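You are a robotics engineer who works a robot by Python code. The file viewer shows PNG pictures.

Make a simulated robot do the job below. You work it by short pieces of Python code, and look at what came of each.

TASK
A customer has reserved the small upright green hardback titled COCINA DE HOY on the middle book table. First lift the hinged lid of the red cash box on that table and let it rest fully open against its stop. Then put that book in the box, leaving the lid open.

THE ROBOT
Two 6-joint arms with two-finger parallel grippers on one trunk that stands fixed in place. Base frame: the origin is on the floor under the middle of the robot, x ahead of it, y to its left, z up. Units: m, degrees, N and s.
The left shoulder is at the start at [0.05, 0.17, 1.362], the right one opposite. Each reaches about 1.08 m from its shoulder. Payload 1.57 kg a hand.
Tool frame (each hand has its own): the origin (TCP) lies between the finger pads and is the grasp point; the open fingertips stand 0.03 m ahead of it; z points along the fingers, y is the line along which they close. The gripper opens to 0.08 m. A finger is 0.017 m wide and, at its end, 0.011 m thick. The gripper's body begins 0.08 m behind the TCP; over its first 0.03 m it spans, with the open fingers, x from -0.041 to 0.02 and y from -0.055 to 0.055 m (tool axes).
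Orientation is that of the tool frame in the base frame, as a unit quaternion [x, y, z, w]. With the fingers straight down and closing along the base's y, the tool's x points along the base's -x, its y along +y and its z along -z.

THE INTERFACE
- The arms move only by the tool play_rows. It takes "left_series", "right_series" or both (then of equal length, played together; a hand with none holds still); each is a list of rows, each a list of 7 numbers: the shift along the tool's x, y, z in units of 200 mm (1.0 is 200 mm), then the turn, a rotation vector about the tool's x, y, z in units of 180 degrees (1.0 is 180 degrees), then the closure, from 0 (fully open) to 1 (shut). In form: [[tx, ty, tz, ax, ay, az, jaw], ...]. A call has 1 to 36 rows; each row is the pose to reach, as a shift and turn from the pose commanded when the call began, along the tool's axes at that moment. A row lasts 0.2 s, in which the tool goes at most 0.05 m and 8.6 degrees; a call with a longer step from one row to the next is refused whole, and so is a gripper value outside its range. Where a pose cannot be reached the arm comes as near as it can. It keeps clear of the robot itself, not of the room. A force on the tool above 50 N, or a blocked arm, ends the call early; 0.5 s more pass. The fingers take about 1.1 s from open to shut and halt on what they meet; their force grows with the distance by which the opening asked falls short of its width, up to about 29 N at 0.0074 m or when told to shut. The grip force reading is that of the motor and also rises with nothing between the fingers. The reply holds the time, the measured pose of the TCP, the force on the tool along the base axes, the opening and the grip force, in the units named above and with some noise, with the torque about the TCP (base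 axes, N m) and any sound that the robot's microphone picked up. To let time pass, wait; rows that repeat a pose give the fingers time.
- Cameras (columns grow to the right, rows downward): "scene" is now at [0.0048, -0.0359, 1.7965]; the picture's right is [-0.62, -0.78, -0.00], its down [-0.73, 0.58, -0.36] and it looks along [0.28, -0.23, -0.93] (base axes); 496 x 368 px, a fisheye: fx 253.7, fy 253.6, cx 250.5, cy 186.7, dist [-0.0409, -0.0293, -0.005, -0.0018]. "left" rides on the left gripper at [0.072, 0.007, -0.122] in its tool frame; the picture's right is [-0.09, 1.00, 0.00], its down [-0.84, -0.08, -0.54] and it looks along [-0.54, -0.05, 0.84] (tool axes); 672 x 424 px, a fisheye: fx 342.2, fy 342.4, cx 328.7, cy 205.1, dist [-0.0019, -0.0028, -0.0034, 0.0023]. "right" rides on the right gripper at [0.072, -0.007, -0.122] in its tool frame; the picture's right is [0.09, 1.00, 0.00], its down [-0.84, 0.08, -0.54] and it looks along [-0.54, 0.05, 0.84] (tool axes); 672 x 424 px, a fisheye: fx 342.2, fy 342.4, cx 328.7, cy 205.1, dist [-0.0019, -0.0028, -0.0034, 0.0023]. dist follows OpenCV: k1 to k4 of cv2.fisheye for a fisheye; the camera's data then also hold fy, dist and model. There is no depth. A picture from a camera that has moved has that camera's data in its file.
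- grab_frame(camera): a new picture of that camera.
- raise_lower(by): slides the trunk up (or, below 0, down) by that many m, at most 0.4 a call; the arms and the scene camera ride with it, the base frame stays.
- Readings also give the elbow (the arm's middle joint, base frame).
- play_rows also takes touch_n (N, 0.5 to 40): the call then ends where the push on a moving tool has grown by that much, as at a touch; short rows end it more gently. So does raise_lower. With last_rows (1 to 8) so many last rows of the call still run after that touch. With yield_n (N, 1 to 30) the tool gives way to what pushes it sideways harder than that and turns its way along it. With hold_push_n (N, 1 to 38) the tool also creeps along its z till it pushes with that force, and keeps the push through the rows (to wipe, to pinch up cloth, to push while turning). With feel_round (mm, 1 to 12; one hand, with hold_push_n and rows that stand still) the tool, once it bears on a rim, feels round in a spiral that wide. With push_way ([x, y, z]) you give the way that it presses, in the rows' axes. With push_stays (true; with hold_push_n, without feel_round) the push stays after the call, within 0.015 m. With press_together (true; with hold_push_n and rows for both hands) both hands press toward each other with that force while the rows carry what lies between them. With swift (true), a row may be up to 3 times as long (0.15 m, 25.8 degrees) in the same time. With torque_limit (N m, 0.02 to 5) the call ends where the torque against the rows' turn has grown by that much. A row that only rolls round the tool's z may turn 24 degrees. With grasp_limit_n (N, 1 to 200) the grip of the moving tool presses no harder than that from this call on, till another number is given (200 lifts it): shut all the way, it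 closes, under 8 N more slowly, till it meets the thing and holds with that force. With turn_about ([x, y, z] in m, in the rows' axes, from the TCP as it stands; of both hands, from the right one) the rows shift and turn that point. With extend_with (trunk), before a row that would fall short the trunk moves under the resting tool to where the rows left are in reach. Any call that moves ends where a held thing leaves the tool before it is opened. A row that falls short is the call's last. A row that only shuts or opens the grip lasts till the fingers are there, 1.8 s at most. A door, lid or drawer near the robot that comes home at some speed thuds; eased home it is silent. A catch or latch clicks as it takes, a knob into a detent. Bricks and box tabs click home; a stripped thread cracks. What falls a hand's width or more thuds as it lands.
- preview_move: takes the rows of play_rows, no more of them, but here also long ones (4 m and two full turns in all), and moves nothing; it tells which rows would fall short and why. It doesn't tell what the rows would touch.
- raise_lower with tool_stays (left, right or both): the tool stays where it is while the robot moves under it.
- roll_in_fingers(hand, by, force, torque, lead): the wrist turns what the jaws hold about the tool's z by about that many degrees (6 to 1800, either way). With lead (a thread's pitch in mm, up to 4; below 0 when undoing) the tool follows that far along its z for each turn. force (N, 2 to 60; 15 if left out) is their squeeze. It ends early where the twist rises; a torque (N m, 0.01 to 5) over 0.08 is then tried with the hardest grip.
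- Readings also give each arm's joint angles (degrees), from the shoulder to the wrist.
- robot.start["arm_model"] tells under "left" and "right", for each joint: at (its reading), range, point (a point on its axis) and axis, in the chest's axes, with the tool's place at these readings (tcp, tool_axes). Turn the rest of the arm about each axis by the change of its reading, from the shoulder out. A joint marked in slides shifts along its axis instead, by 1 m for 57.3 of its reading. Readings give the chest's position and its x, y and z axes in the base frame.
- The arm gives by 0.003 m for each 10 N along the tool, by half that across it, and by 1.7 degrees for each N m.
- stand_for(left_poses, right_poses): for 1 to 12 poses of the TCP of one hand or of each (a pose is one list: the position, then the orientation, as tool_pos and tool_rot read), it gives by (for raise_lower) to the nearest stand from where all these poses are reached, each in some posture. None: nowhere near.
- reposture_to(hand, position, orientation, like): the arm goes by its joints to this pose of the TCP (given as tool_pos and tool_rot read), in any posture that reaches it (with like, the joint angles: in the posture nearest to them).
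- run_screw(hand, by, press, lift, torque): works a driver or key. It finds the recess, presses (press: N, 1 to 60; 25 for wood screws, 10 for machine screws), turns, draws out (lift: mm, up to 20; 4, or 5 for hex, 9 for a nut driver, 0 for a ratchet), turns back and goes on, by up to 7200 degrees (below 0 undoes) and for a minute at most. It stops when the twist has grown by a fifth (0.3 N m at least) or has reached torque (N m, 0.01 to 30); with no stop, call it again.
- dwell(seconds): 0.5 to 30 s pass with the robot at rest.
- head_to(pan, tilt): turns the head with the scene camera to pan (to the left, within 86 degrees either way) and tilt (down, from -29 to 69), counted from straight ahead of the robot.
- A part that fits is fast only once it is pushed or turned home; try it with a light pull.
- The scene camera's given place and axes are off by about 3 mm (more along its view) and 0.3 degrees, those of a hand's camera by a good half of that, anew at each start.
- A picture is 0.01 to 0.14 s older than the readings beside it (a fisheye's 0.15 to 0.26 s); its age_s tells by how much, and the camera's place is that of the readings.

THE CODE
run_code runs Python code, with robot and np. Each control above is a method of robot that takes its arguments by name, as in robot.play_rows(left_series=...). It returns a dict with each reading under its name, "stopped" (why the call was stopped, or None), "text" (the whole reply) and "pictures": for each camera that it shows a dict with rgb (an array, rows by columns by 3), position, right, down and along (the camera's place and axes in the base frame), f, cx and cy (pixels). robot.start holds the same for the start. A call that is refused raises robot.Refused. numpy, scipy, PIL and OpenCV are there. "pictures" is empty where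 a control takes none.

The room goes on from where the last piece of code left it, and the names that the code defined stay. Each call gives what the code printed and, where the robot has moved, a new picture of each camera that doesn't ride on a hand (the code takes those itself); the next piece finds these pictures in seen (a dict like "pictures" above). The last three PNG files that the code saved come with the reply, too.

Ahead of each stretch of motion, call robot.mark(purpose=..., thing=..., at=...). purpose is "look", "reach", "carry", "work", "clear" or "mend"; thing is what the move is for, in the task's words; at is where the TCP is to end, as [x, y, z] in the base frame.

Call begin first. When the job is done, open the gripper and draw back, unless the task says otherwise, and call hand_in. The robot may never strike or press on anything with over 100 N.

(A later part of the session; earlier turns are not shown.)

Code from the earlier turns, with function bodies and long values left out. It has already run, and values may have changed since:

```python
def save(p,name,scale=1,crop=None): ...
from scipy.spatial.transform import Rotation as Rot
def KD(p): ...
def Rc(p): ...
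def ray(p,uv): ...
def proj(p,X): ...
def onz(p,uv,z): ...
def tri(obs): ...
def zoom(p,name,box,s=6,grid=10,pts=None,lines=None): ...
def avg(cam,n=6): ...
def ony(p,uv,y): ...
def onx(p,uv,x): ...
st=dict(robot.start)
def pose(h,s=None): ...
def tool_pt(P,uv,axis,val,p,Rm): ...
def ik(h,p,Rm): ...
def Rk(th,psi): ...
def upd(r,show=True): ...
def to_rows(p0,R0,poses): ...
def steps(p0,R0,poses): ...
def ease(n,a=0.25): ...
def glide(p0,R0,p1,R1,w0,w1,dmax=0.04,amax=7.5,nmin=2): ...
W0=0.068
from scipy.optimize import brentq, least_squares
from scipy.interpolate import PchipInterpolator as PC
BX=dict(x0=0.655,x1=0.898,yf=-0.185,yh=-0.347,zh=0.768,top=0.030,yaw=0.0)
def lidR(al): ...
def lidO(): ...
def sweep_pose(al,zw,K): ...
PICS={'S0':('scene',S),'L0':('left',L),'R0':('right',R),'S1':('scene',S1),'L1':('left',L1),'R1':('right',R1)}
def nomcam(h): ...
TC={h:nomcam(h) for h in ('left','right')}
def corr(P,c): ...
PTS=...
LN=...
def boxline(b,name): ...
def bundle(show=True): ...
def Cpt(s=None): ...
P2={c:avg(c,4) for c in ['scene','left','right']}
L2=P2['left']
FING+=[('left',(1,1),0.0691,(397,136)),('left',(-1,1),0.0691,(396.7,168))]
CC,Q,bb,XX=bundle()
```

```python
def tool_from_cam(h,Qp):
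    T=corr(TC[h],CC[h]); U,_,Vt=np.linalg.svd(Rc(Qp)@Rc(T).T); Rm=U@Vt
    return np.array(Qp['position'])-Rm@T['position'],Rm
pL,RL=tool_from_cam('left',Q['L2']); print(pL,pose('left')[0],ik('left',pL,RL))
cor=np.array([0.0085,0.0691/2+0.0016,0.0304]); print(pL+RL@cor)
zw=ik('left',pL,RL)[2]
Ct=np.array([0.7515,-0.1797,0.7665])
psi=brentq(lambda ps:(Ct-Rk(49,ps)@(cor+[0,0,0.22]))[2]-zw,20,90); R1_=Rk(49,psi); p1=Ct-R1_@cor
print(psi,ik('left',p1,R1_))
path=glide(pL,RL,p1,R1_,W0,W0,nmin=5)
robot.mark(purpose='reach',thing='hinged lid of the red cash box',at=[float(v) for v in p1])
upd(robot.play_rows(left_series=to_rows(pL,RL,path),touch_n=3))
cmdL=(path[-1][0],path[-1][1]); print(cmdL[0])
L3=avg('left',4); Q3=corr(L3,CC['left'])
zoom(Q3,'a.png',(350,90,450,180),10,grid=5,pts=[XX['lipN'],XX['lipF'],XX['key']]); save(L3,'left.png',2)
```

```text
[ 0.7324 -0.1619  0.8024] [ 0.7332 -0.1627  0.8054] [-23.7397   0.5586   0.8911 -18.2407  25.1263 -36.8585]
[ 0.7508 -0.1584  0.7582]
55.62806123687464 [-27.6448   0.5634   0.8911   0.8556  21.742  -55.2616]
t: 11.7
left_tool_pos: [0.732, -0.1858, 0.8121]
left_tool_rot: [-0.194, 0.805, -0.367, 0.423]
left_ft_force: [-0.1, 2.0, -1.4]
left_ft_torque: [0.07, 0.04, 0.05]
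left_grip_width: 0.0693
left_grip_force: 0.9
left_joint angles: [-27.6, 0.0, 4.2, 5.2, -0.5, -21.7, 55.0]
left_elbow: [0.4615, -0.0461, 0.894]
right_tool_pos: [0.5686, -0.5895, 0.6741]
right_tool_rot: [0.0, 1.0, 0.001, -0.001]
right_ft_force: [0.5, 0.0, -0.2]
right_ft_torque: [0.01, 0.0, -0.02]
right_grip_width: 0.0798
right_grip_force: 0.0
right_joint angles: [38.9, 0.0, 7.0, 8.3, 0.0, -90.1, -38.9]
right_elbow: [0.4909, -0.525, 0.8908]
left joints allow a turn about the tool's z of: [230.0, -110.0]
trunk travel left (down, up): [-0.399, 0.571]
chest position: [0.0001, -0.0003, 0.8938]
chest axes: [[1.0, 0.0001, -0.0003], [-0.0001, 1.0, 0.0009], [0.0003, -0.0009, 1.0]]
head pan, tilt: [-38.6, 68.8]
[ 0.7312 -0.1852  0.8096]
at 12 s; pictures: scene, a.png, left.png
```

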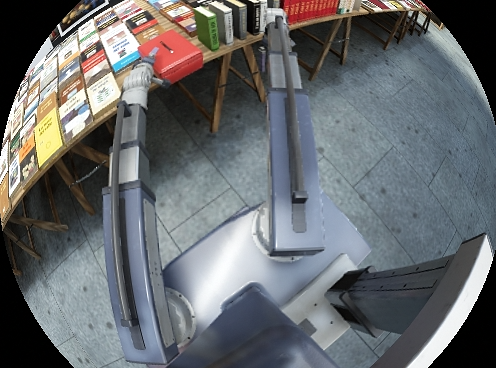

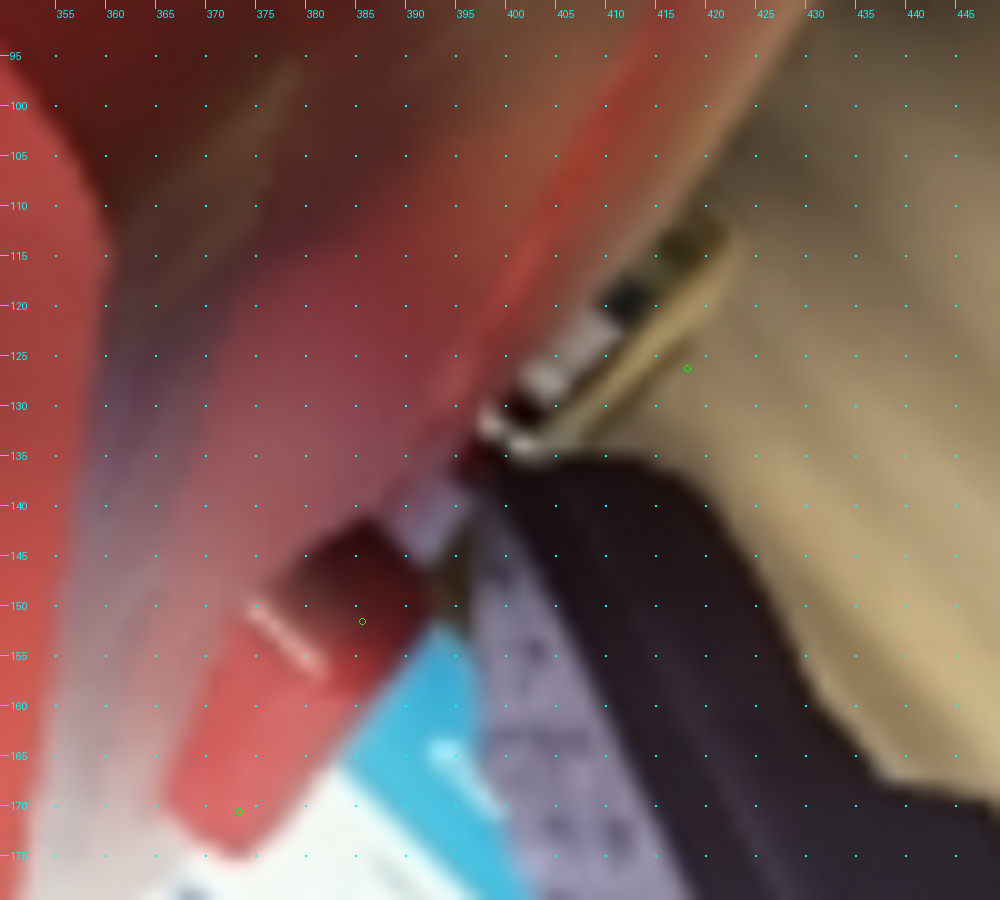

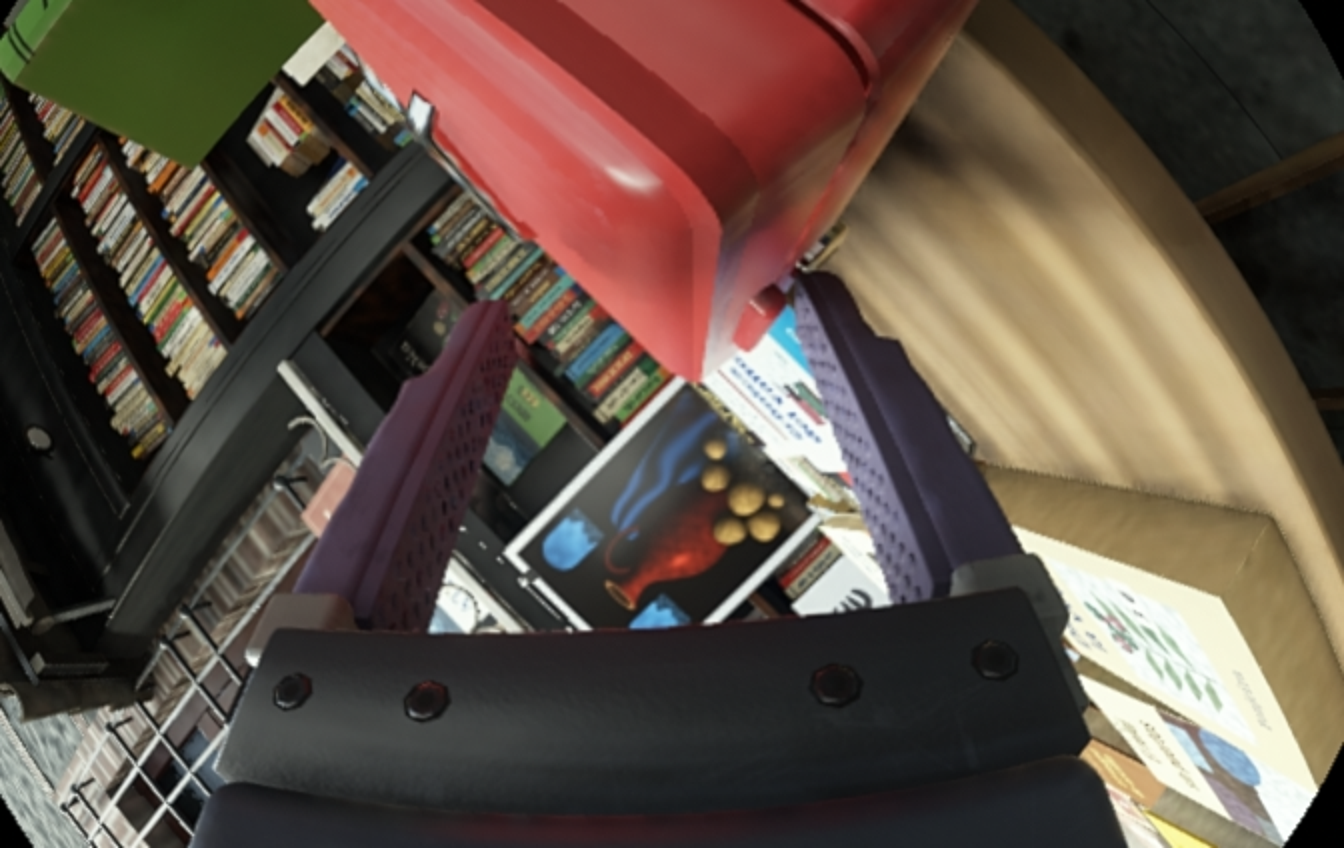

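```python
def cam_from_tool(h,P,p,Rm):
    T=corr(TC[h],CC[h]); Qp=dict(P); Qp['position']=p+Rm@T['position']
    for k in ['right','down','along']: Qp[k]=Rm@T[k]
    return Qp
Q3=cam_from_tool('left',L3,*cmdL)
for n,uv in [('root bot',(386,140.5)),('outer bot',(394.5,149.5)),('root top',(373,150))]: print(n,onx(Q3,uv,0.742))
print('key',proj(Q3,XX['key']),'book',proj(Q3,XX['bk_far_p']),'hn',proj(Q3,XX['hn']))
BX.update(x0=0.650,x1=0.900,yf=-0.1805,yh=-0.3485,zh=0.7722,yaw=0.0)
def sweep_pose(al,zw,K):
    A=K['al']; f=lambda k: float(PC(A,K[k])(al))
    w=f('w'); C=lidO()+lidR(al)@np.array([f('x'),f('r'),f('n')])
    def mk(psi):
        Rm=Rot.from_rotvec(-np.radians(f('sk'))*lidR(al)[:,1]).as_matrix()@Rk(f('th'),psi)
        return C-Rm@np.array([0.0085,(w+0.0011)/2+0.0016,0.0304]),Rm
    def g(psi):
        p,Rm=mk(psi); return p[2]-0.22*Rm[2,2]-zw
    psi=brentq(g,5,130); p,Rm=mk(psi)
    return p,Rm,w,psi
K=dict(al=[-1.93,6,14,22,35,50,70,90,110],
 x=[0.1015,0.1015,0.1005,0.094,0.073,0.052,0.040,0.037,0.037],
 r=[0.1689,0.1689,0.1685,0.163,0.147,0.133,0.124,0.122,0.122],
 n=[0,-0.001,-0.0015,-0.002,-0.002,-0.002,-0.002,-0.002,-0.002],
 th=[49,49,49,48,45,37,20,0,-20],
 sk=[0,0,0,0,0,1,4,7,7],
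 w=[0.068,0.068,0.068,0.068,0.06,0.05,0.044,0.044,0.044])
def hand_pts(w):
    zs=np.linspace(-0.075,0.03,36)
    lo=np.array([[sx*0.0085,w/2+0.001+t,z] for z in zs for sx in(-1,1) for t in (0,0.011 if z>0 else 0.014)])
    up=lo*[1,-1,1]
    body=np.array([[x,y,z] for x in np.linspace(-0.041,0.02,5) for y in np.linspace(-0.055,0.055,9) for z in(-0.08,-0.11)])
    cam=np.array([[0.072+a,0.007+b,-0.13+c] for a in(-.025,.025) for b in(-.025,.025) for c in(-.025,.025)])
    return dict(lo=lo,up=up,body=body,cam=cam)
def sd(P,lo,hi):
    q=np.maximum(np.array(lo)-P,P-np.array(hi)); return (np.linalg.norm(np.maximum(q,0),axis=1)+np.minimum(q.max(1),0)).min()
for al in [-1.93,3,8,14,18,22,28,35,42,50,60,70,80,90,100,110]:
    p,Rm,w,psi=sweep_pose(al,zw,K); o=[]
    for k,v in hand_pts(w).items():
        W=p+v@Rm.T; Ld=(W-lidO())@lidR(max(al,0))
        o.append('%s %d/%d/%d'%(k,1000*sd(Ld,[0,0,0],[0.25,0.168,0.028]),1000*sd(W,[0.65,-0.3485,0.715],[0.9,-0.1805,0.772]),1000*sd(W,[0.708,-0.453,0.71],[0.835,-0.422,0.89])))
    print(al,round(psi,1),np.round(ik('left',p,Rm),2),o)
```

```text
root bot [ 0.742  -0.1818  0.7747]
outer bot [ 0.742  -0.1763  0.775 ]
root top [ 0.742  -0.183   0.7821]
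key [[414.1265 129.4359]] book [[94.8064 84.7572]] hn [[209.8985  48.3655]]
-1.93 55.6 [-27.65   0.56   0.89   0.87  21.74 -55.28] ['lo 3/0/241', 'up 20/48/188', 'body 31/49/228', 'cam 45/52/240']
3 61.4 [-29.76   0.56   0.89  21.3   19.69 -75.14] ['lo 0/7/241', 'up 27/62/188', 'body 25/48/222', 'cam 42/52/229']
8 67.0 [-31.92   0.56   0.89  42.73  20.41 -95.92] ['lo 0/16/240', 'up 30/76/187', 'body 18/47/214', 'cam 40/54/217']
14 73.4 [ -34.52    0.56    0.89   62.8    24.24 -115.1 ] ['lo 0/32/236', 'up 33/93/183', 'body 12/46/204', 'cam 40/55/201']
18 77.2 [ -36.4     0.57    0.89   71.83   27.93 -123.2 ] ['lo 0/42/231', 'up 35/103/178', 'body 12/47/195', 'cam 42/55/190']
22 80.6 [ -38.35    0.57    0.89   78.12   31.92 -128.26] ['lo 0/52/224', 'up 36/112/170', 'body 16/52/185', 'cam 45/57/179']
28 84.6 [ -41.07    0.58    0.89   83.85   37.26 -132.1 ] ['lo -1/64/211', 'up 36/121/158', 'body 24/61/172', 'cam 53/62/167']
35 87.6 [ -43.86    0.59    0.89   87.44   42.17 -133.13] ['lo -2/74/194', 'up 32/127/143', 'body 36/72/161', 'cam 64/70/160']
42 89.4 [ -46.11    0.59    0.89   89.73   45.54 -131.7 ] ['lo 0/83/177', 'up 27/130/128', 'body 48/82/154', 'cam 74/78/157']
50 90.6 [ -48.08    0.6     0.89   91.48   47.67 -128.  ] ['lo 0/92/159', 'up 22/131/111', 'body 58/92/148', 'cam 83/85/158']
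60 91.3 [ -49.81    0.61    0.89   93.07   48.43 -121.21] ['lo 0/101/138', 'up 17/131/90', 'body 66/103/143', 'cam 89/91/160']
70 91.7 [ -51.07    0.62    0.89   94.05   47.97 -112.69] ['lo 0/109/118', 'up 14/130/69', 'body 70/111/141', 'cam 93/94/162']
80 92.2 [ -52.01    0.63    0.89   94.42   46.7  -103.2 ] ['lo 0/115/97', 'up 13/128/49', 'body 72/119/140', 'cam 95/95/164']
90 92.6 [-52.95   0.64   0.89  93.68  46.01 -92.56] ['lo 0/120/77', 'up 12/127/33', 'body 73/125/139', 'cam 95/96/164']
100 92.6 [-54.05   0.66   0.89  91.81  46.73 -81.32] ['lo 0/120/57', 'up 12/127/28', 'body 73/128/137', 'cam 95/97/162']
110 91.6 [-55.15   0.67   0.89  88.83  48.02 -69.37] ['lo 0/121/37', 'up 12/127/27', 'body 73/130/135', 'cam 97/100/161']
at 12 s; pictures: none, as the robot has not moved
```

```python
als=-1.93+(20+1.93)*ease(13,0.2)
path=[sweep_pose(a,zw,K)[:3] for a in als]
print(steps(*cmdL,path))
robot.mark(purpose='work',thing='hinged lid of the red cash box',at=[float(v) for v in sweep_pose(100,zw,K)[0]])
r=upd(robot.play_rows(left_series=to_rows(*cmdL,path),touch_n=12))
print(r['stopped'],path[-1][0])
if r['stopped'] is None: cmdL=path[-1][:2]
L4=avg('left',3); save(L4,'left.png',2); S4=avg('scene',3); zoom(S4,'a.png',(100,0,260,100),7,grid=0)
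```

```text
[np.float64(0.005868619182850113), np.float64(2.3252736575693436)]
t: 15.0
left_tool_pos: [0.7188, -0.2072, 0.8656]
left_tool_rot: [-0.263, 0.704, -0.315, 0.58]
left_ft_force: [0.1, 2.5, -1.2]
left_ft_torque: [0.03, -0.02, -0.01]
left_grip_width: 0.0692
left_grip_force: 1.1
left_joint angles: [-37.4, 0.0, 4.4, 5.3, -75.4, -30.2, 126.3]
left_elbow: [0.4234, -0.1167, 0.8936]
right_tool_pos: [0.5686, -0.5895, 0.674]
right_tool_rot: [0.0, 1.0, 0.001, -0.001]
right_ft_force: [0.7, 0.3, 0.5]
right_ft_torque: [0.02, 0.02, 0.03]
right_grip_width: 0.0798
right_grip_force: 0.1
right_joint angles: [38.9, 0.0, 7.0, 8.3, 0.0, -90.1, -38.9]
right_elbow: [0.4909, -0.525, 0.8908]
left joints allow a turn about the tool's z of: [290.0, -40.0]
trunk travel left (down, up): [-0.399, 0.571]
chest position: [0.0002, -0.0003, 0.8938]
chest axes: [[1.0, 0.0, -0.0005], [0.0, 1.0, 0.0009], [0.0005, -0.0009, 1.0]]
head pan, tilt: [-38.6, 68.8]
None [ 0.7179 -0.2064  0.8632]
at 15 s; pictures: scene, left.png, a.png
```

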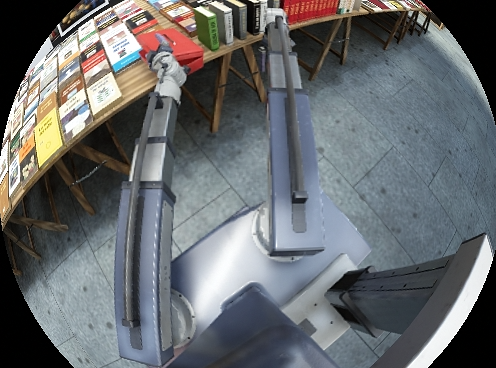

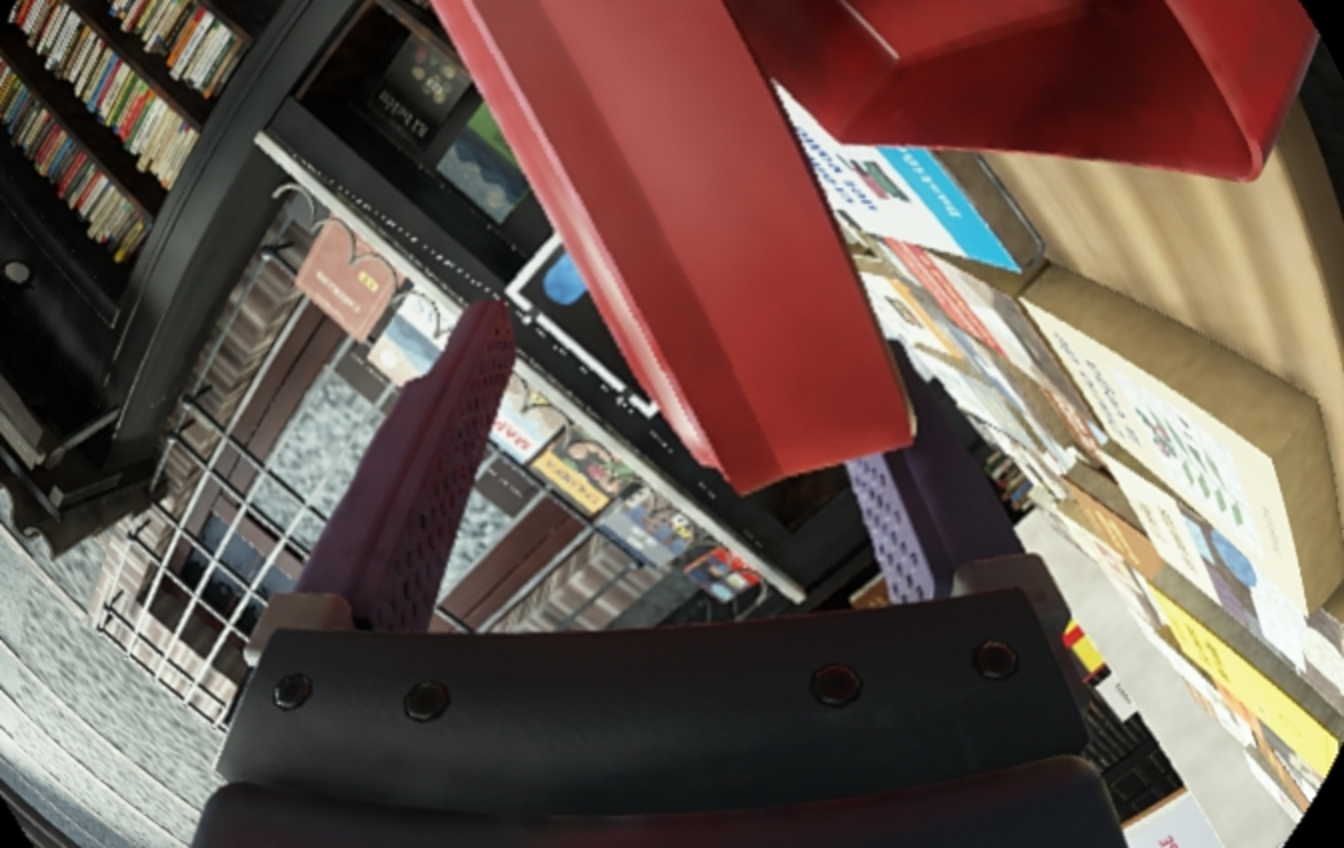

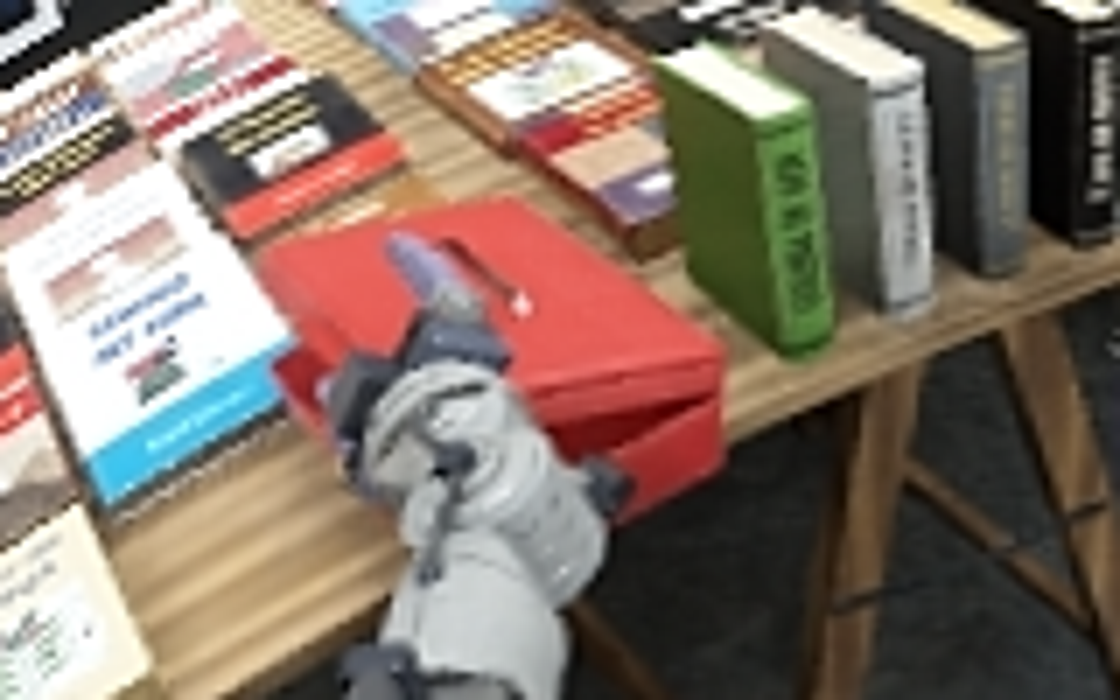

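```python
Q4=cam_from_tool('left',L4,*cmdL)
for uv in [(424,72),(520,75),(625,90)]: print('front rim',onz(Q4,uv,0.7722))
print('blue',proj(Q4,XX['blue']))
for uv in [(455,218),(390,40)]:
    X=onx(Q4,uv,0.650); print('lid rim',X,np.degrees(np.arctan2(X[2]-BX['zh'],X[1]-BX['yh'])))
def boxlines(al=None):
    O=lidO(); Ls=[]; M0=lidR(0)
    c=[np.array(v) for v in [(0,0,0),(0.25,0,0),(0.25,0.168,0),(0,0.168,0)]]
    for i in range(4):
        Ls.append((O+M0@c[i],O+M0@c[(i+1)%4]))
        if al is not None:
            for n in (0,0.028): Ls.append((O+lidR(al)@(c[i]+[0,0,n]),O+lidR(al)@(c[(i+1)%4]+[0,0,n])))
    return Ls
zoom(Q4,'a.png',(0,0,672,424),2,grid=0,lines=boxlines(20),pts=[XX['blue']])
zoom(P2['scene'],'b.png',(100,0,260,100),7,grid=0)
```

```text
front rim [ 0.871  -0.1835  0.7722]
front rim [ 0.7115 -0.1845  0.7722]
front rim [ 0.6526 -0.184   0.7722]
blue [[512.2404 134.9926]]
lid rim [ 0.65   -0.1962  0.83  ] 20.792153766420256
lid rim [ 0.65   -0.2326  0.8145] 20.078279244705495
at 15 s; pictures: a.png, b.png
```

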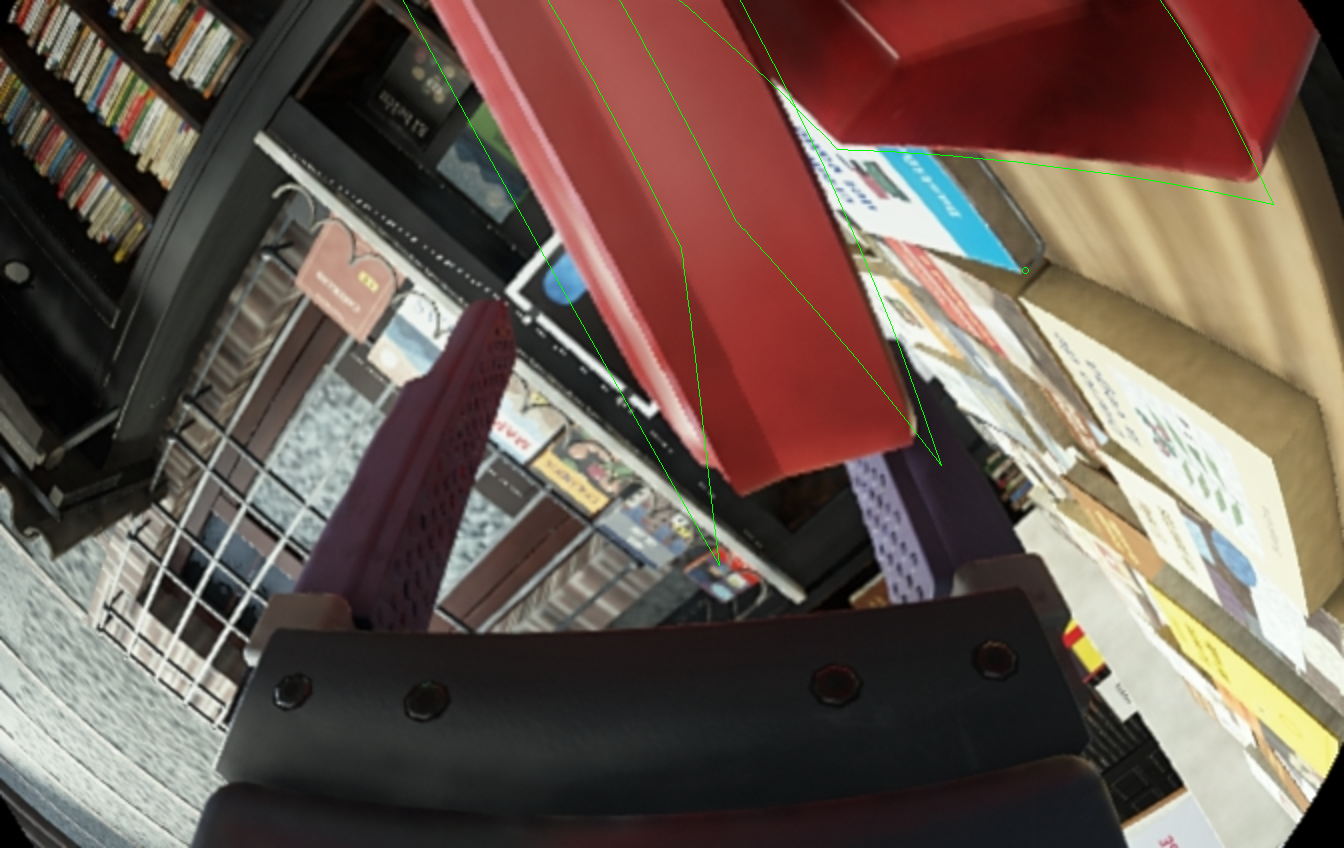

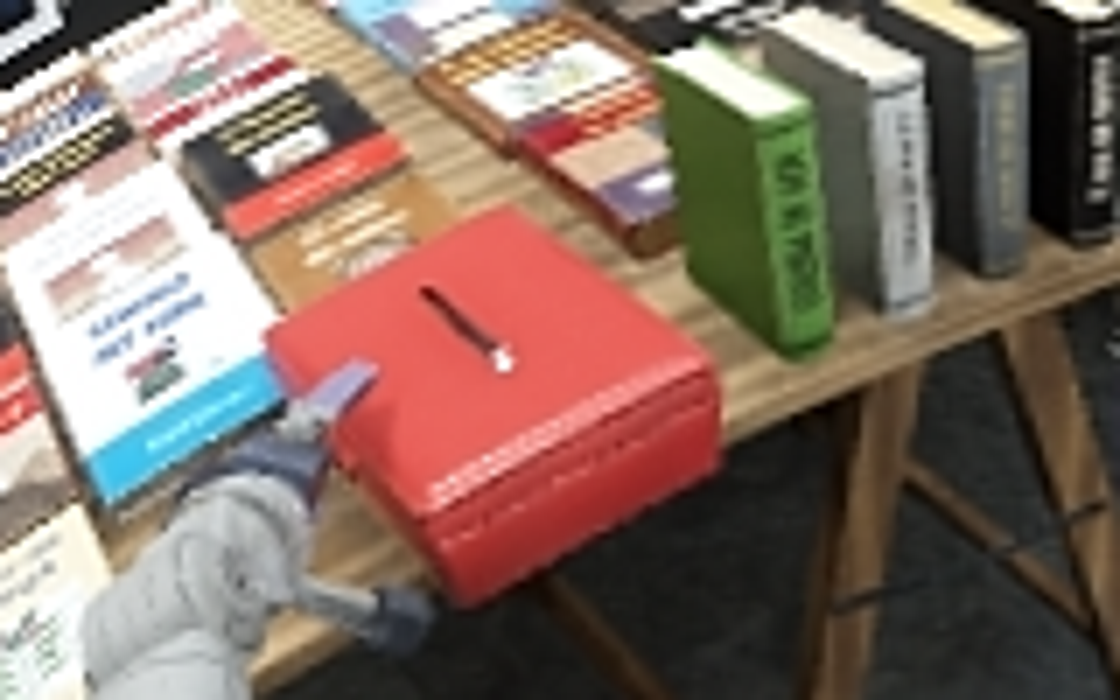

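```python
BX.update(yf=-0.184,yh=-0.3518)
Cn=(cmdL[0]+cmdL[1]@cor-lidO())@lidR(20); print(Cn,float(PC(K['al'],K['th'])(20)))
K2=dict(al=[20,30,42,52,62,72,85,110],
 x=[Cn[0],0.097,0.097,0.096,0.088,0.065,0.040,0.038],
 r=[Cn[1],0.168,0.1675,0.166,0.158,0.142,0.130,0.128],
 n=[Cn[2],-0.003,-0.003,-0.003,-0.002,-0.002,-0.002,-0.002],
 th=[float(PC(K['al'],K['th'])(20)),33,22,18,16,13,4,-20],
 sk=[0,0,0,0,0,2,6,6],
 w=[0.068,0.068,0.068,0.066,0.054,0.042,0.042,0.042])
for al in [20,25,30,36,42,47,52,57,62,67,72,78,85,90,100,110]:
    p,Rm,w,psi=sweep_pose(al,zw,K2); o=[]
    for k,v in hand_pts(w).items():
        W=p+v@Rm.T; Ld=(W-lidO())@lidR(max(al,0))
        o.append('%s %d/%d/%d'%(k,1000*sd(Ld,[0,0,0],[0.25,0.168,0.028]),1000*sd(W,[0.65,-0.3485,0.715],[0.9,-0.1805,0.772]),1000*sd(W,[0.708,-0.453,0.71],[0.835,-0.422,0.89])))
    print(al,round(psi,1),np.round(ik('left',p,Rm),2),o)
als=20+(88-20)*ease(22,0.15)
path=[sweep_pose(a,zw,K2)[:3] for a in als]; print(steps(*cmdL,path))
print(robot.preview_move(left_series=to_rows(*cmdL,path+[sweep_pose(a,zw,K2)[:3] for a in (95,100,105,110)]))['text'])
```

```text
[ 0.0961  0.1679 -0.0031] 48.33447715842414
20 79.0 [ -37.39    0.57    0.89   75.23   29.93 -126.  ] ['lo 1/47/228', 'up 35/107/174', 'body 14/49/190', 'cam 44/56/185']
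25 83.7 [ -39.77    0.58    0.89   81.79   36.02 -123.36] ['lo 1/62/222', 'up 33/114/160', 'body 13/58/170', 'cam 42/49/171']
30 87.1 [ -41.37    0.6     0.89   86.17   39.84 -120.09] ['lo 1/75/216', 'up 32/120/147', 'body 13/67/155', 'cam 40/45/162']
36 90.3 [ -42.82    0.61    0.89   90.36   42.94 -116.86] ['lo 1/90/206', 'up 31/127/132', 'body 13/78/140', 'cam 37/42/153']
42 93.0 [ -44.      0.62    0.89   93.98   45.21 -114.83] ['lo 1/100/194', 'up 30/131/118', 'body 12/87/127', 'cam 33/40/143']
47 95.2 [ -44.88    0.63    0.89   96.66   46.81 -114.29] ['lo 1/107/183', 'up 30/135/108', 'body 12/94/117', 'cam 30/40/134']
52 97.0 [ -45.73    0.64    0.89   98.91   48.24 -114.08] ['lo 1/113/172', 'up 29/138/99', 'body 12/100/108', 'cam 27/41/125']
57 98.2 [ -46.66    0.65    0.89  100.29   49.51 -113.85] ['lo 0/118/158', 'up 27/140/91', 'body 14/104/101', 'cam 28/43/118']
62 98.5 [ -47.69    0.65    0.89  100.66   50.55 -112.99] ['lo -1/121/144', 'up 23/140/84', 'body 19/106/98', 'cam 32/47/115']
67 97.6 [ -48.85    0.65    0.89   99.85   50.56 -111.14] ['lo -1/122/130', 'up 16/138/76', 'body 30/108/102', 'cam 45/55/121']
72 96.2 [ -50.06    0.64    0.89   98.69   49.88 -108.7 ] ['lo 0/123/116', 'up 12/136/67', 'body 43/111/111', 'cam 61/67/132']
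78 94.9 [ -51.35    0.64    0.89   97.6    48.31 -104.57] ['lo 0/123/100', 'up 11/134/51', 'body 58/118/125', 'cam 79/81/146']
85 94.2 [-52.51   0.64   0.89  96.41  47.01 -98.37] ['lo 0/124/85', 'up 11/132/40', 'body 69/125/135', 'cam 90/91/157']
90 94.3 [-53.14   0.65   0.89  95.86  47.28 -93.86] ['lo 0/126/74', 'up 11/132/31', 'body 70/128/135', 'cam 90/92/157']
100 93.9 [-54.3    0.66   0.89  93.84  47.82 -83.26] ['lo 0/126/53', 'up 11/133/25', 'body 71/131/134', 'cam 92/95/157']
110 92.7 [-55.41   0.68   0.89  90.65  48.85 -70.54] ['lo 0/127/34', 'up 11/134/25', 'body 72/133/133', 'cam 94/99/158']
[np.float64(0.012796532518923178), np.float64(5.354361700003831)]
every row is in reach
at 15 s; pictures: scene
```

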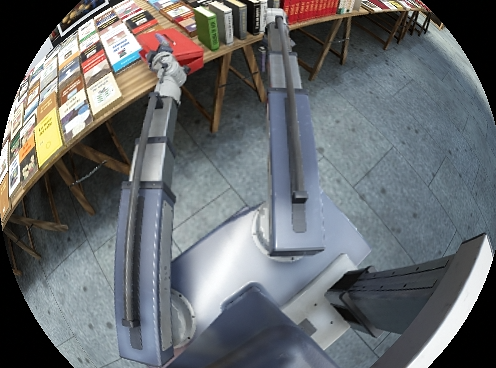

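```python
robot.mark(purpose='work',thing='hinged lid of the red cash box',at=[float(v) for v in sweep_pose(100,zw,K2)[0]])
r=upd(robot.play_rows(left_series=to_rows(*cmdL,path),touch_n=10))
print(r['stopped'],path[-1][0])
if r['stopped'] is None: cmdL=path[-1][:2]
L5=avg('left',3); Q5=cam_from_tool('left',L5,*cmdL); zoom(Q5,'a.png',(0,0,672,424),2,grid=0,lines=boxlines(88)); S5=avg('scene',3); zoom(S5,'b.png',(120,0,280,100),7,grid=0)
R5=avg('right',3); save(R5,'right.png',1.5)
```

```text
t: 23.7
left_tool_pos: [0.6564, -0.3654, 0.9108]
left_tool_rot: [0.024, 0.678, -0.046, 0.733]
left_ft_force: [-0.2, -2.0, -0.3]
left_ft_torque: [0.04, -0.02, 0.01]
left_grip_width: 0.0419
left_grip_force: 0.3
left_joint angles: [-52.9, 0.0, 6.5, 7.4, -96.2, -47.3, 95.9]
left_elbow: [0.377, -0.2624, 0.8945]
right_tool_pos: [0.5685, -0.5896, 0.6739]
right_tool_rot: [0.0, 1.0, 0.001, -0.001]
right_ft_force: [-1.4, -0.7, -0.2]
right_ft_torque: [-0.01, -0.01, -0.01]
right_grip_width: 0.0798
right_grip_force: 0.1
right_joint angles: [38.9, 0.0, 7.0, 8.2, 0.0, -90.0, -38.9]
right_elbow: [0.4909, -0.525, 0.8908]
left joints allow a turn about the tool's z of: [260.0, -70.0]
trunk travel left (down, up): [-0.399, 0.571]
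chest position: [-0.0, -0.0007, 0.8938]
chest axes: [[1.0, 0.0, -0.0002], [0.0, 1.0, 0.0014], [0.0002, -0.0014, 1.0]]
head pan, tilt: [-38.6, 68.8]
None [ 0.6563 -0.3649  0.9083]
at 24 s; pictures: scene, a.png, b.png, right.png
```

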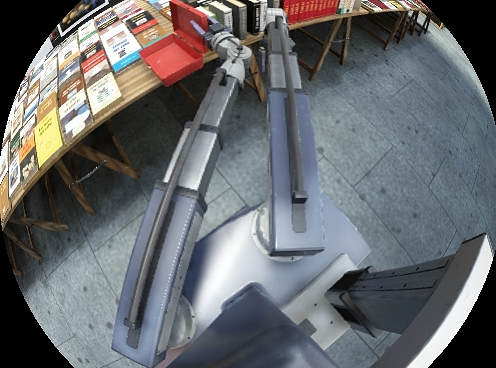

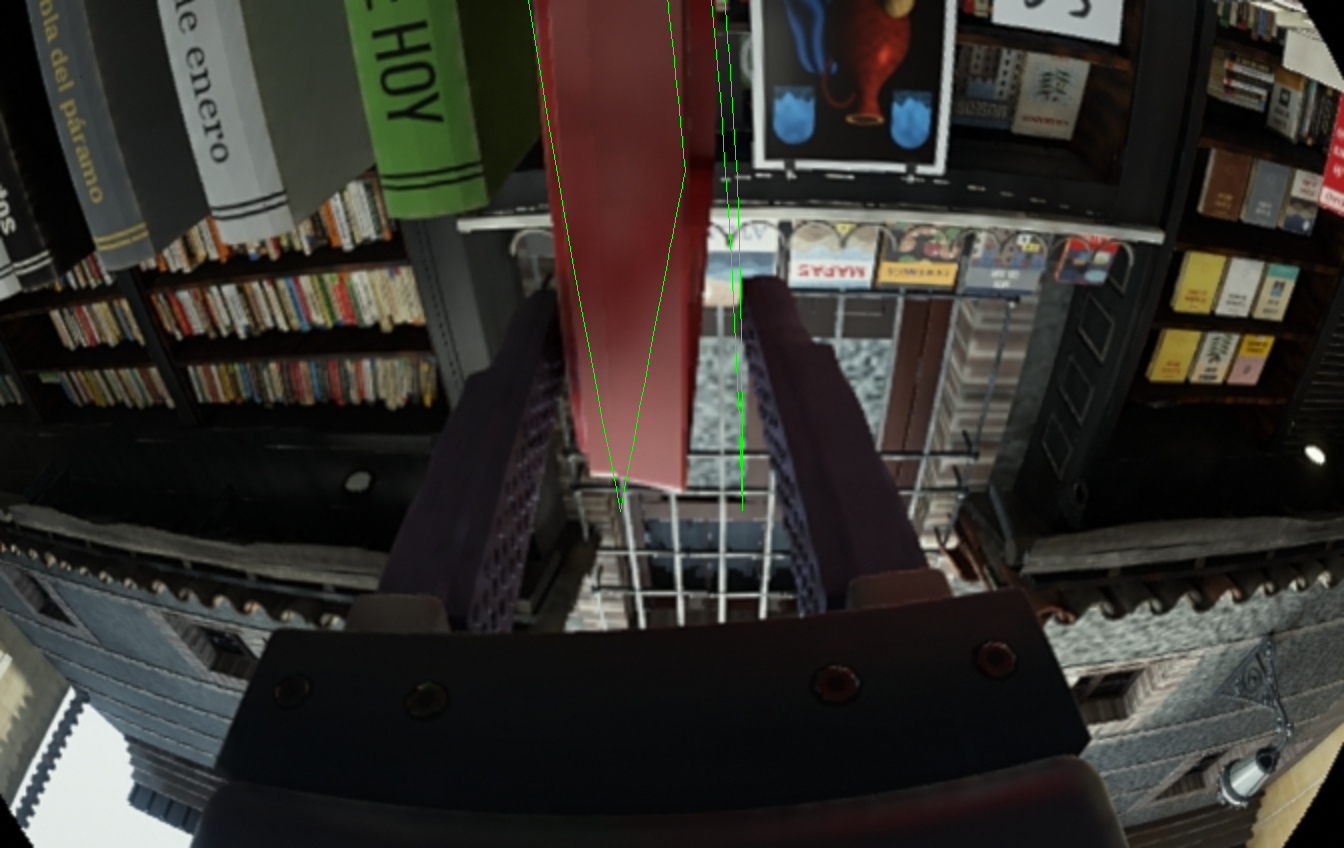

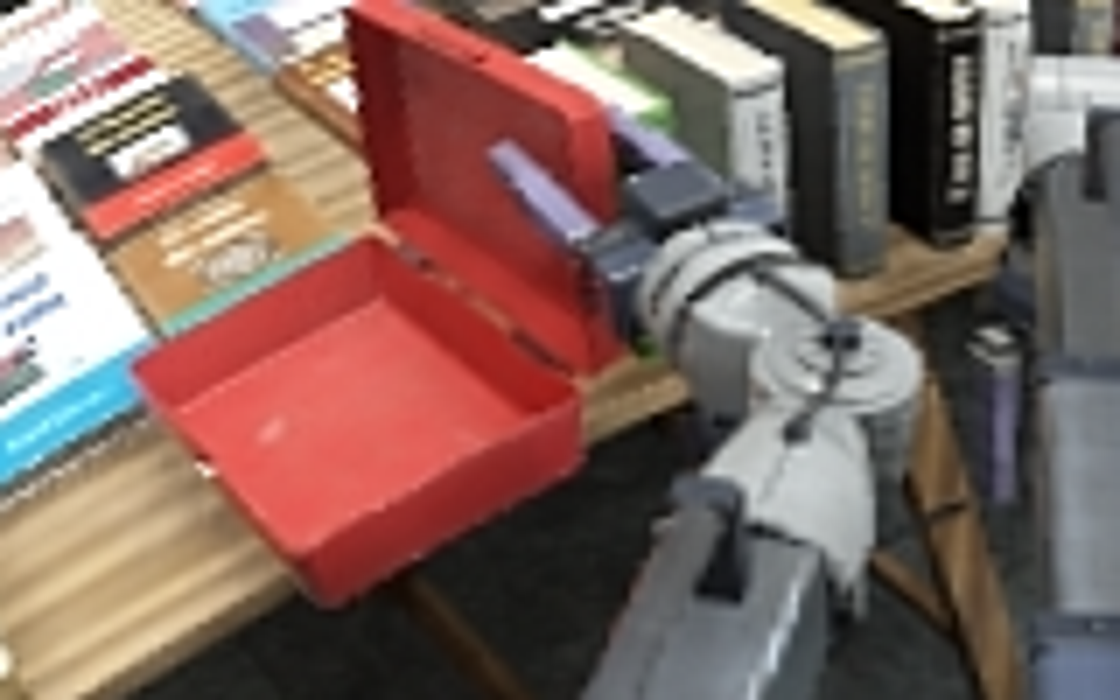

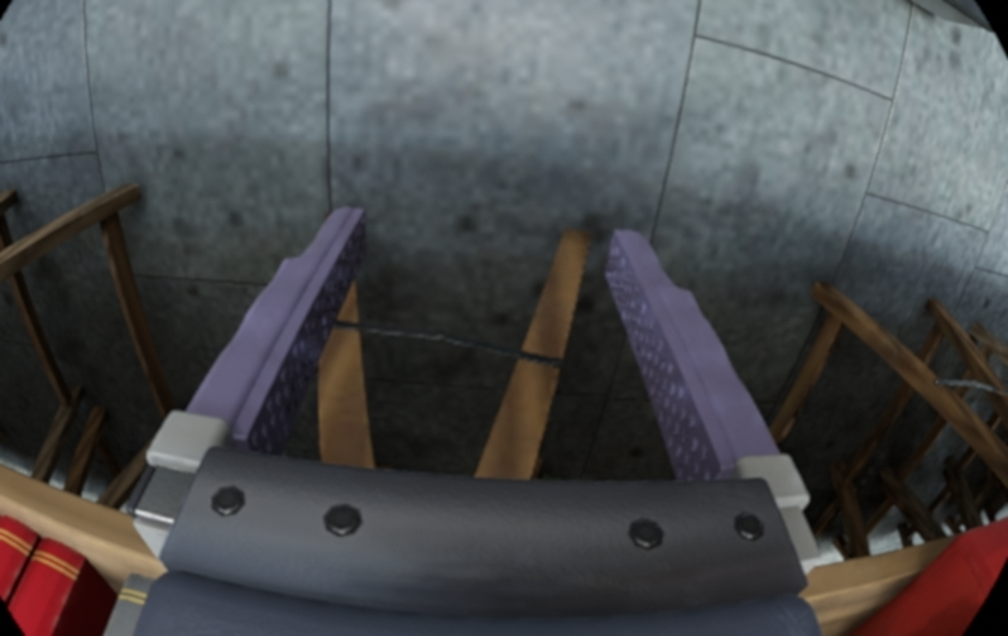

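```python
def lidang(Qp,uv,x=0.652):
    X=onx(Qp,uv,x); return X,np.degrees(np.arctan2(X[2]-BX['zh'],X[1]-BX['yh']))
print(lidang(Q5,(343,240)),lidang(Q5,(343,100)),lidang(Q5,(342,5)))
path=[]
for s in ease(12,0.2):
    K3=dict(K2); K3['w']=[0.042+0.024*s]*8
    path.append(sweep_pose(88+4*s,zw,K3)[:3])
r=upd(robot.play_rows(left_series=to_rows(*cmdL,path),touch_n=5))
print(r['stopped'],path[-1][0])
if r['stopped'] is None: cmdL=path[-1][:2]
L6=avg('left',3); Q6=cam_from_tool('left',L6,*cmdL); zoom(Q6,'a.png',(0,0,672,424),2,grid=20); S6=avg('scene',3); zoom(S6,'b.png',(120,0,280,100),7,grid=0)
```

```text
(array([ 0.652 , -0.3583,  0.933 ]), np.float64(92.3306096036749)) (array([ 0.652 , -0.3554,  0.8683]), np.float64(92.14146992578416)) (array([ 0.652 , -0.3539,  0.8359]), np.float64(91.91189738099128))
t: 26.5
left_tool_pos: [0.6555, -0.3873, 0.9089]
left_tool_rot: [0.045, 0.681, -0.027, 0.73]
left_ft_force: [-0.4, -0.1, 0.0]
left_ft_torque: [0.0, 0.0, 0.01]
left_grip_width: 0.0652
left_grip_force: 0.1
left_joint angles: [-54.1, 0.0, 7.0, 7.8, -95.4, -48.3, 91.9]
left_elbow: [0.3781, -0.2835, 0.8936]
right_tool_pos: [0.5685, -0.5896, 0.6739]
right_tool_rot: [0.0, 1.0, 0.001, -0.001]
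right_ft_force: [-0.5, -0.4, 0.5]
right_ft_torque: [0.01, 0.01, 0.01]
right_grip_width: 0.0798
right_grip_force: 0.1
right_joint angles: [38.9, 0.0, 7.0, 8.2, 0.0, -90.0, -38.9]
right_elbow: [0.4909, -0.525, 0.8908]
left joints allow a turn about the tool's z of: [260.0, -80.0]
trunk travel left (down, up): [-0.399, 0.571]
chest position: [-0.0, -0.0007, 0.8938]
chest axes: [[1.0, 0.0, -0.0002], [0.0, 1.0, 0.0013], [0.0002, -0.0013, 1.0]]
head pan, tilt: [-38.6, 68.8]
None [ 0.6546 -0.3862  0.9064]
at 27 s; pictures: scene, a.png, b.png
```

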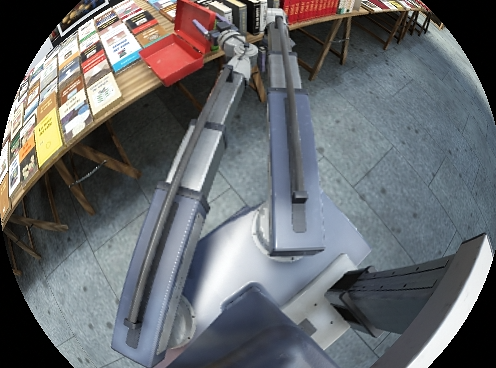

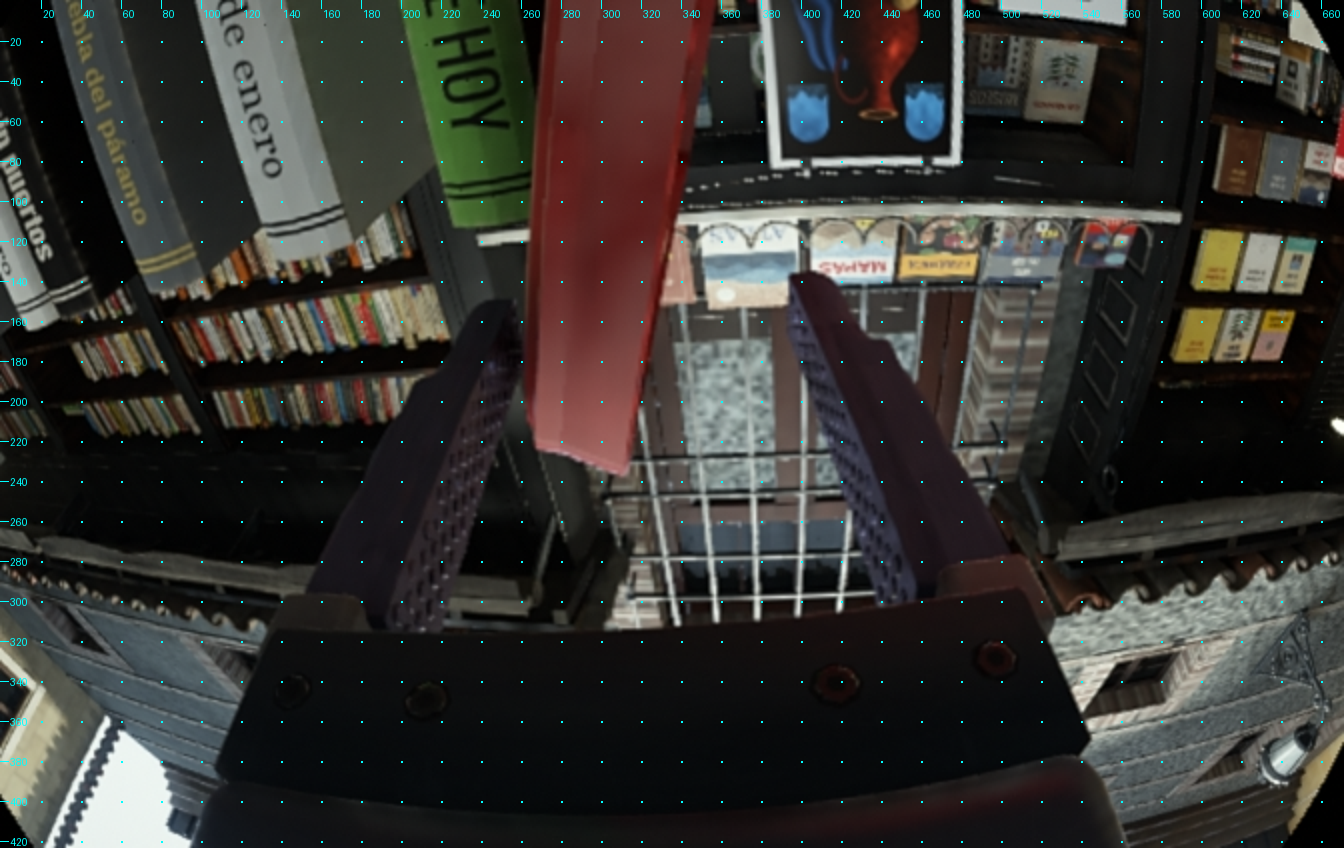

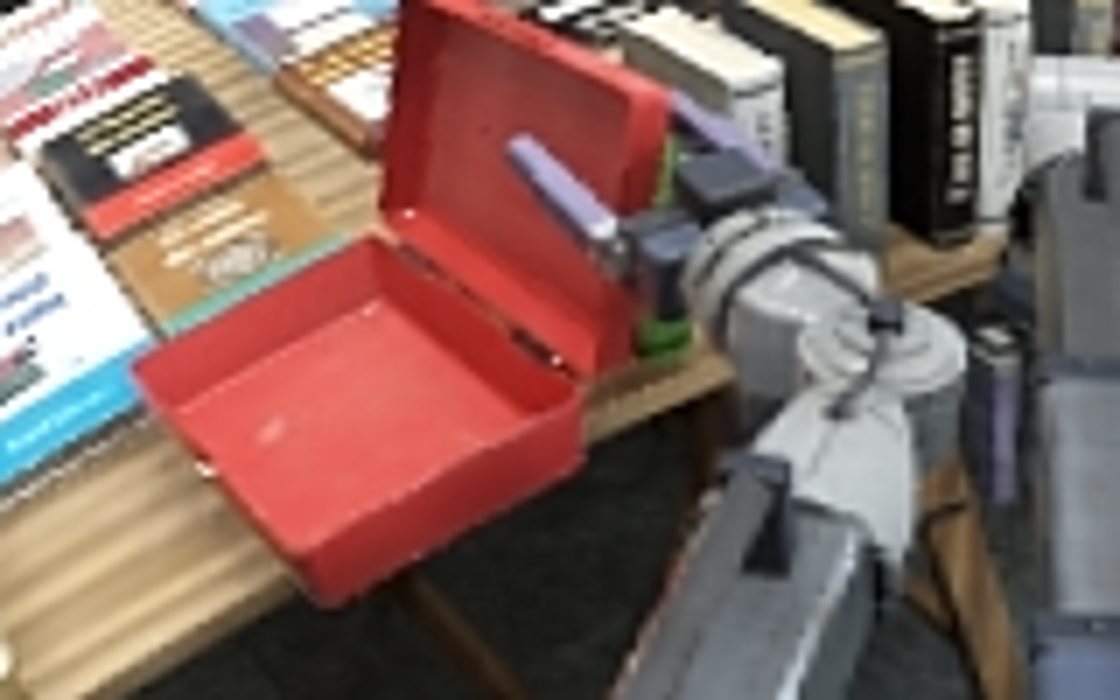

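```python
print(lidang(Q6,(313,232)),lidang(Q6,(335,100)),lidang(Q6,(347,5)))
B=dict(Q6); B['rgb']=(255*(Q6['rgb']/255.)**0.6).astype(np.uint8)
zoom(B,'a.png',(200,80,340,250),7)
B=dict(Q5); B['rgb']=(255*(Q5['rgb']/255.)**0.6).astype(np.uint8)
zoom(B,'b.png',(180,80,370,255),6)
for x in (0.0085,-0.0085):
    X=cmdL[0]+cmdL[1]@np.array([x,-0.0652/2,0.03]); print(X,[((X-lidO())@lidR(a))[2] for a in (102,103,104,105)])
p,Rm,_,_=sweep_pose(88,zw,K2)
for x in (0.0085,-0.0085):
    X=p+Rm@np.array([x,-0.0419/2,0.03]); print(X,((X-lidO())@lidR(92.3)))
```

```text
(array([ 0.652 , -0.3944,  0.9277]), np.float64(105.32986811708047)) (array([ 0.652 , -0.3773,  0.8675]), np.float64(104.96196619134889)) (array([ 0.652 , -0.3695,  0.8351]), np.float64(105.713287267511))
[ 0.6815 -0.4216  0.899 ] [np.float64(0.04191432890744123), np.float64(0.03948986257405133), np.float64(0.03705336724597452), np.float64(0.03460558510329055)]
[ 0.6803 -0.422   0.916 ] [np.float64(0.03880086722185451), np.float64(0.0360859997730705), np.float64(0.03336014017918274), np.float64(0.030624118763429457)]
[ 0.6845 -0.3891  0.9028] [0.0345 0.132  0.032 ]
[ 0.6832 -0.3885  0.9197] [0.0332 0.1489 0.0307]
at 27 s; pictures: a.png, b.png
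```

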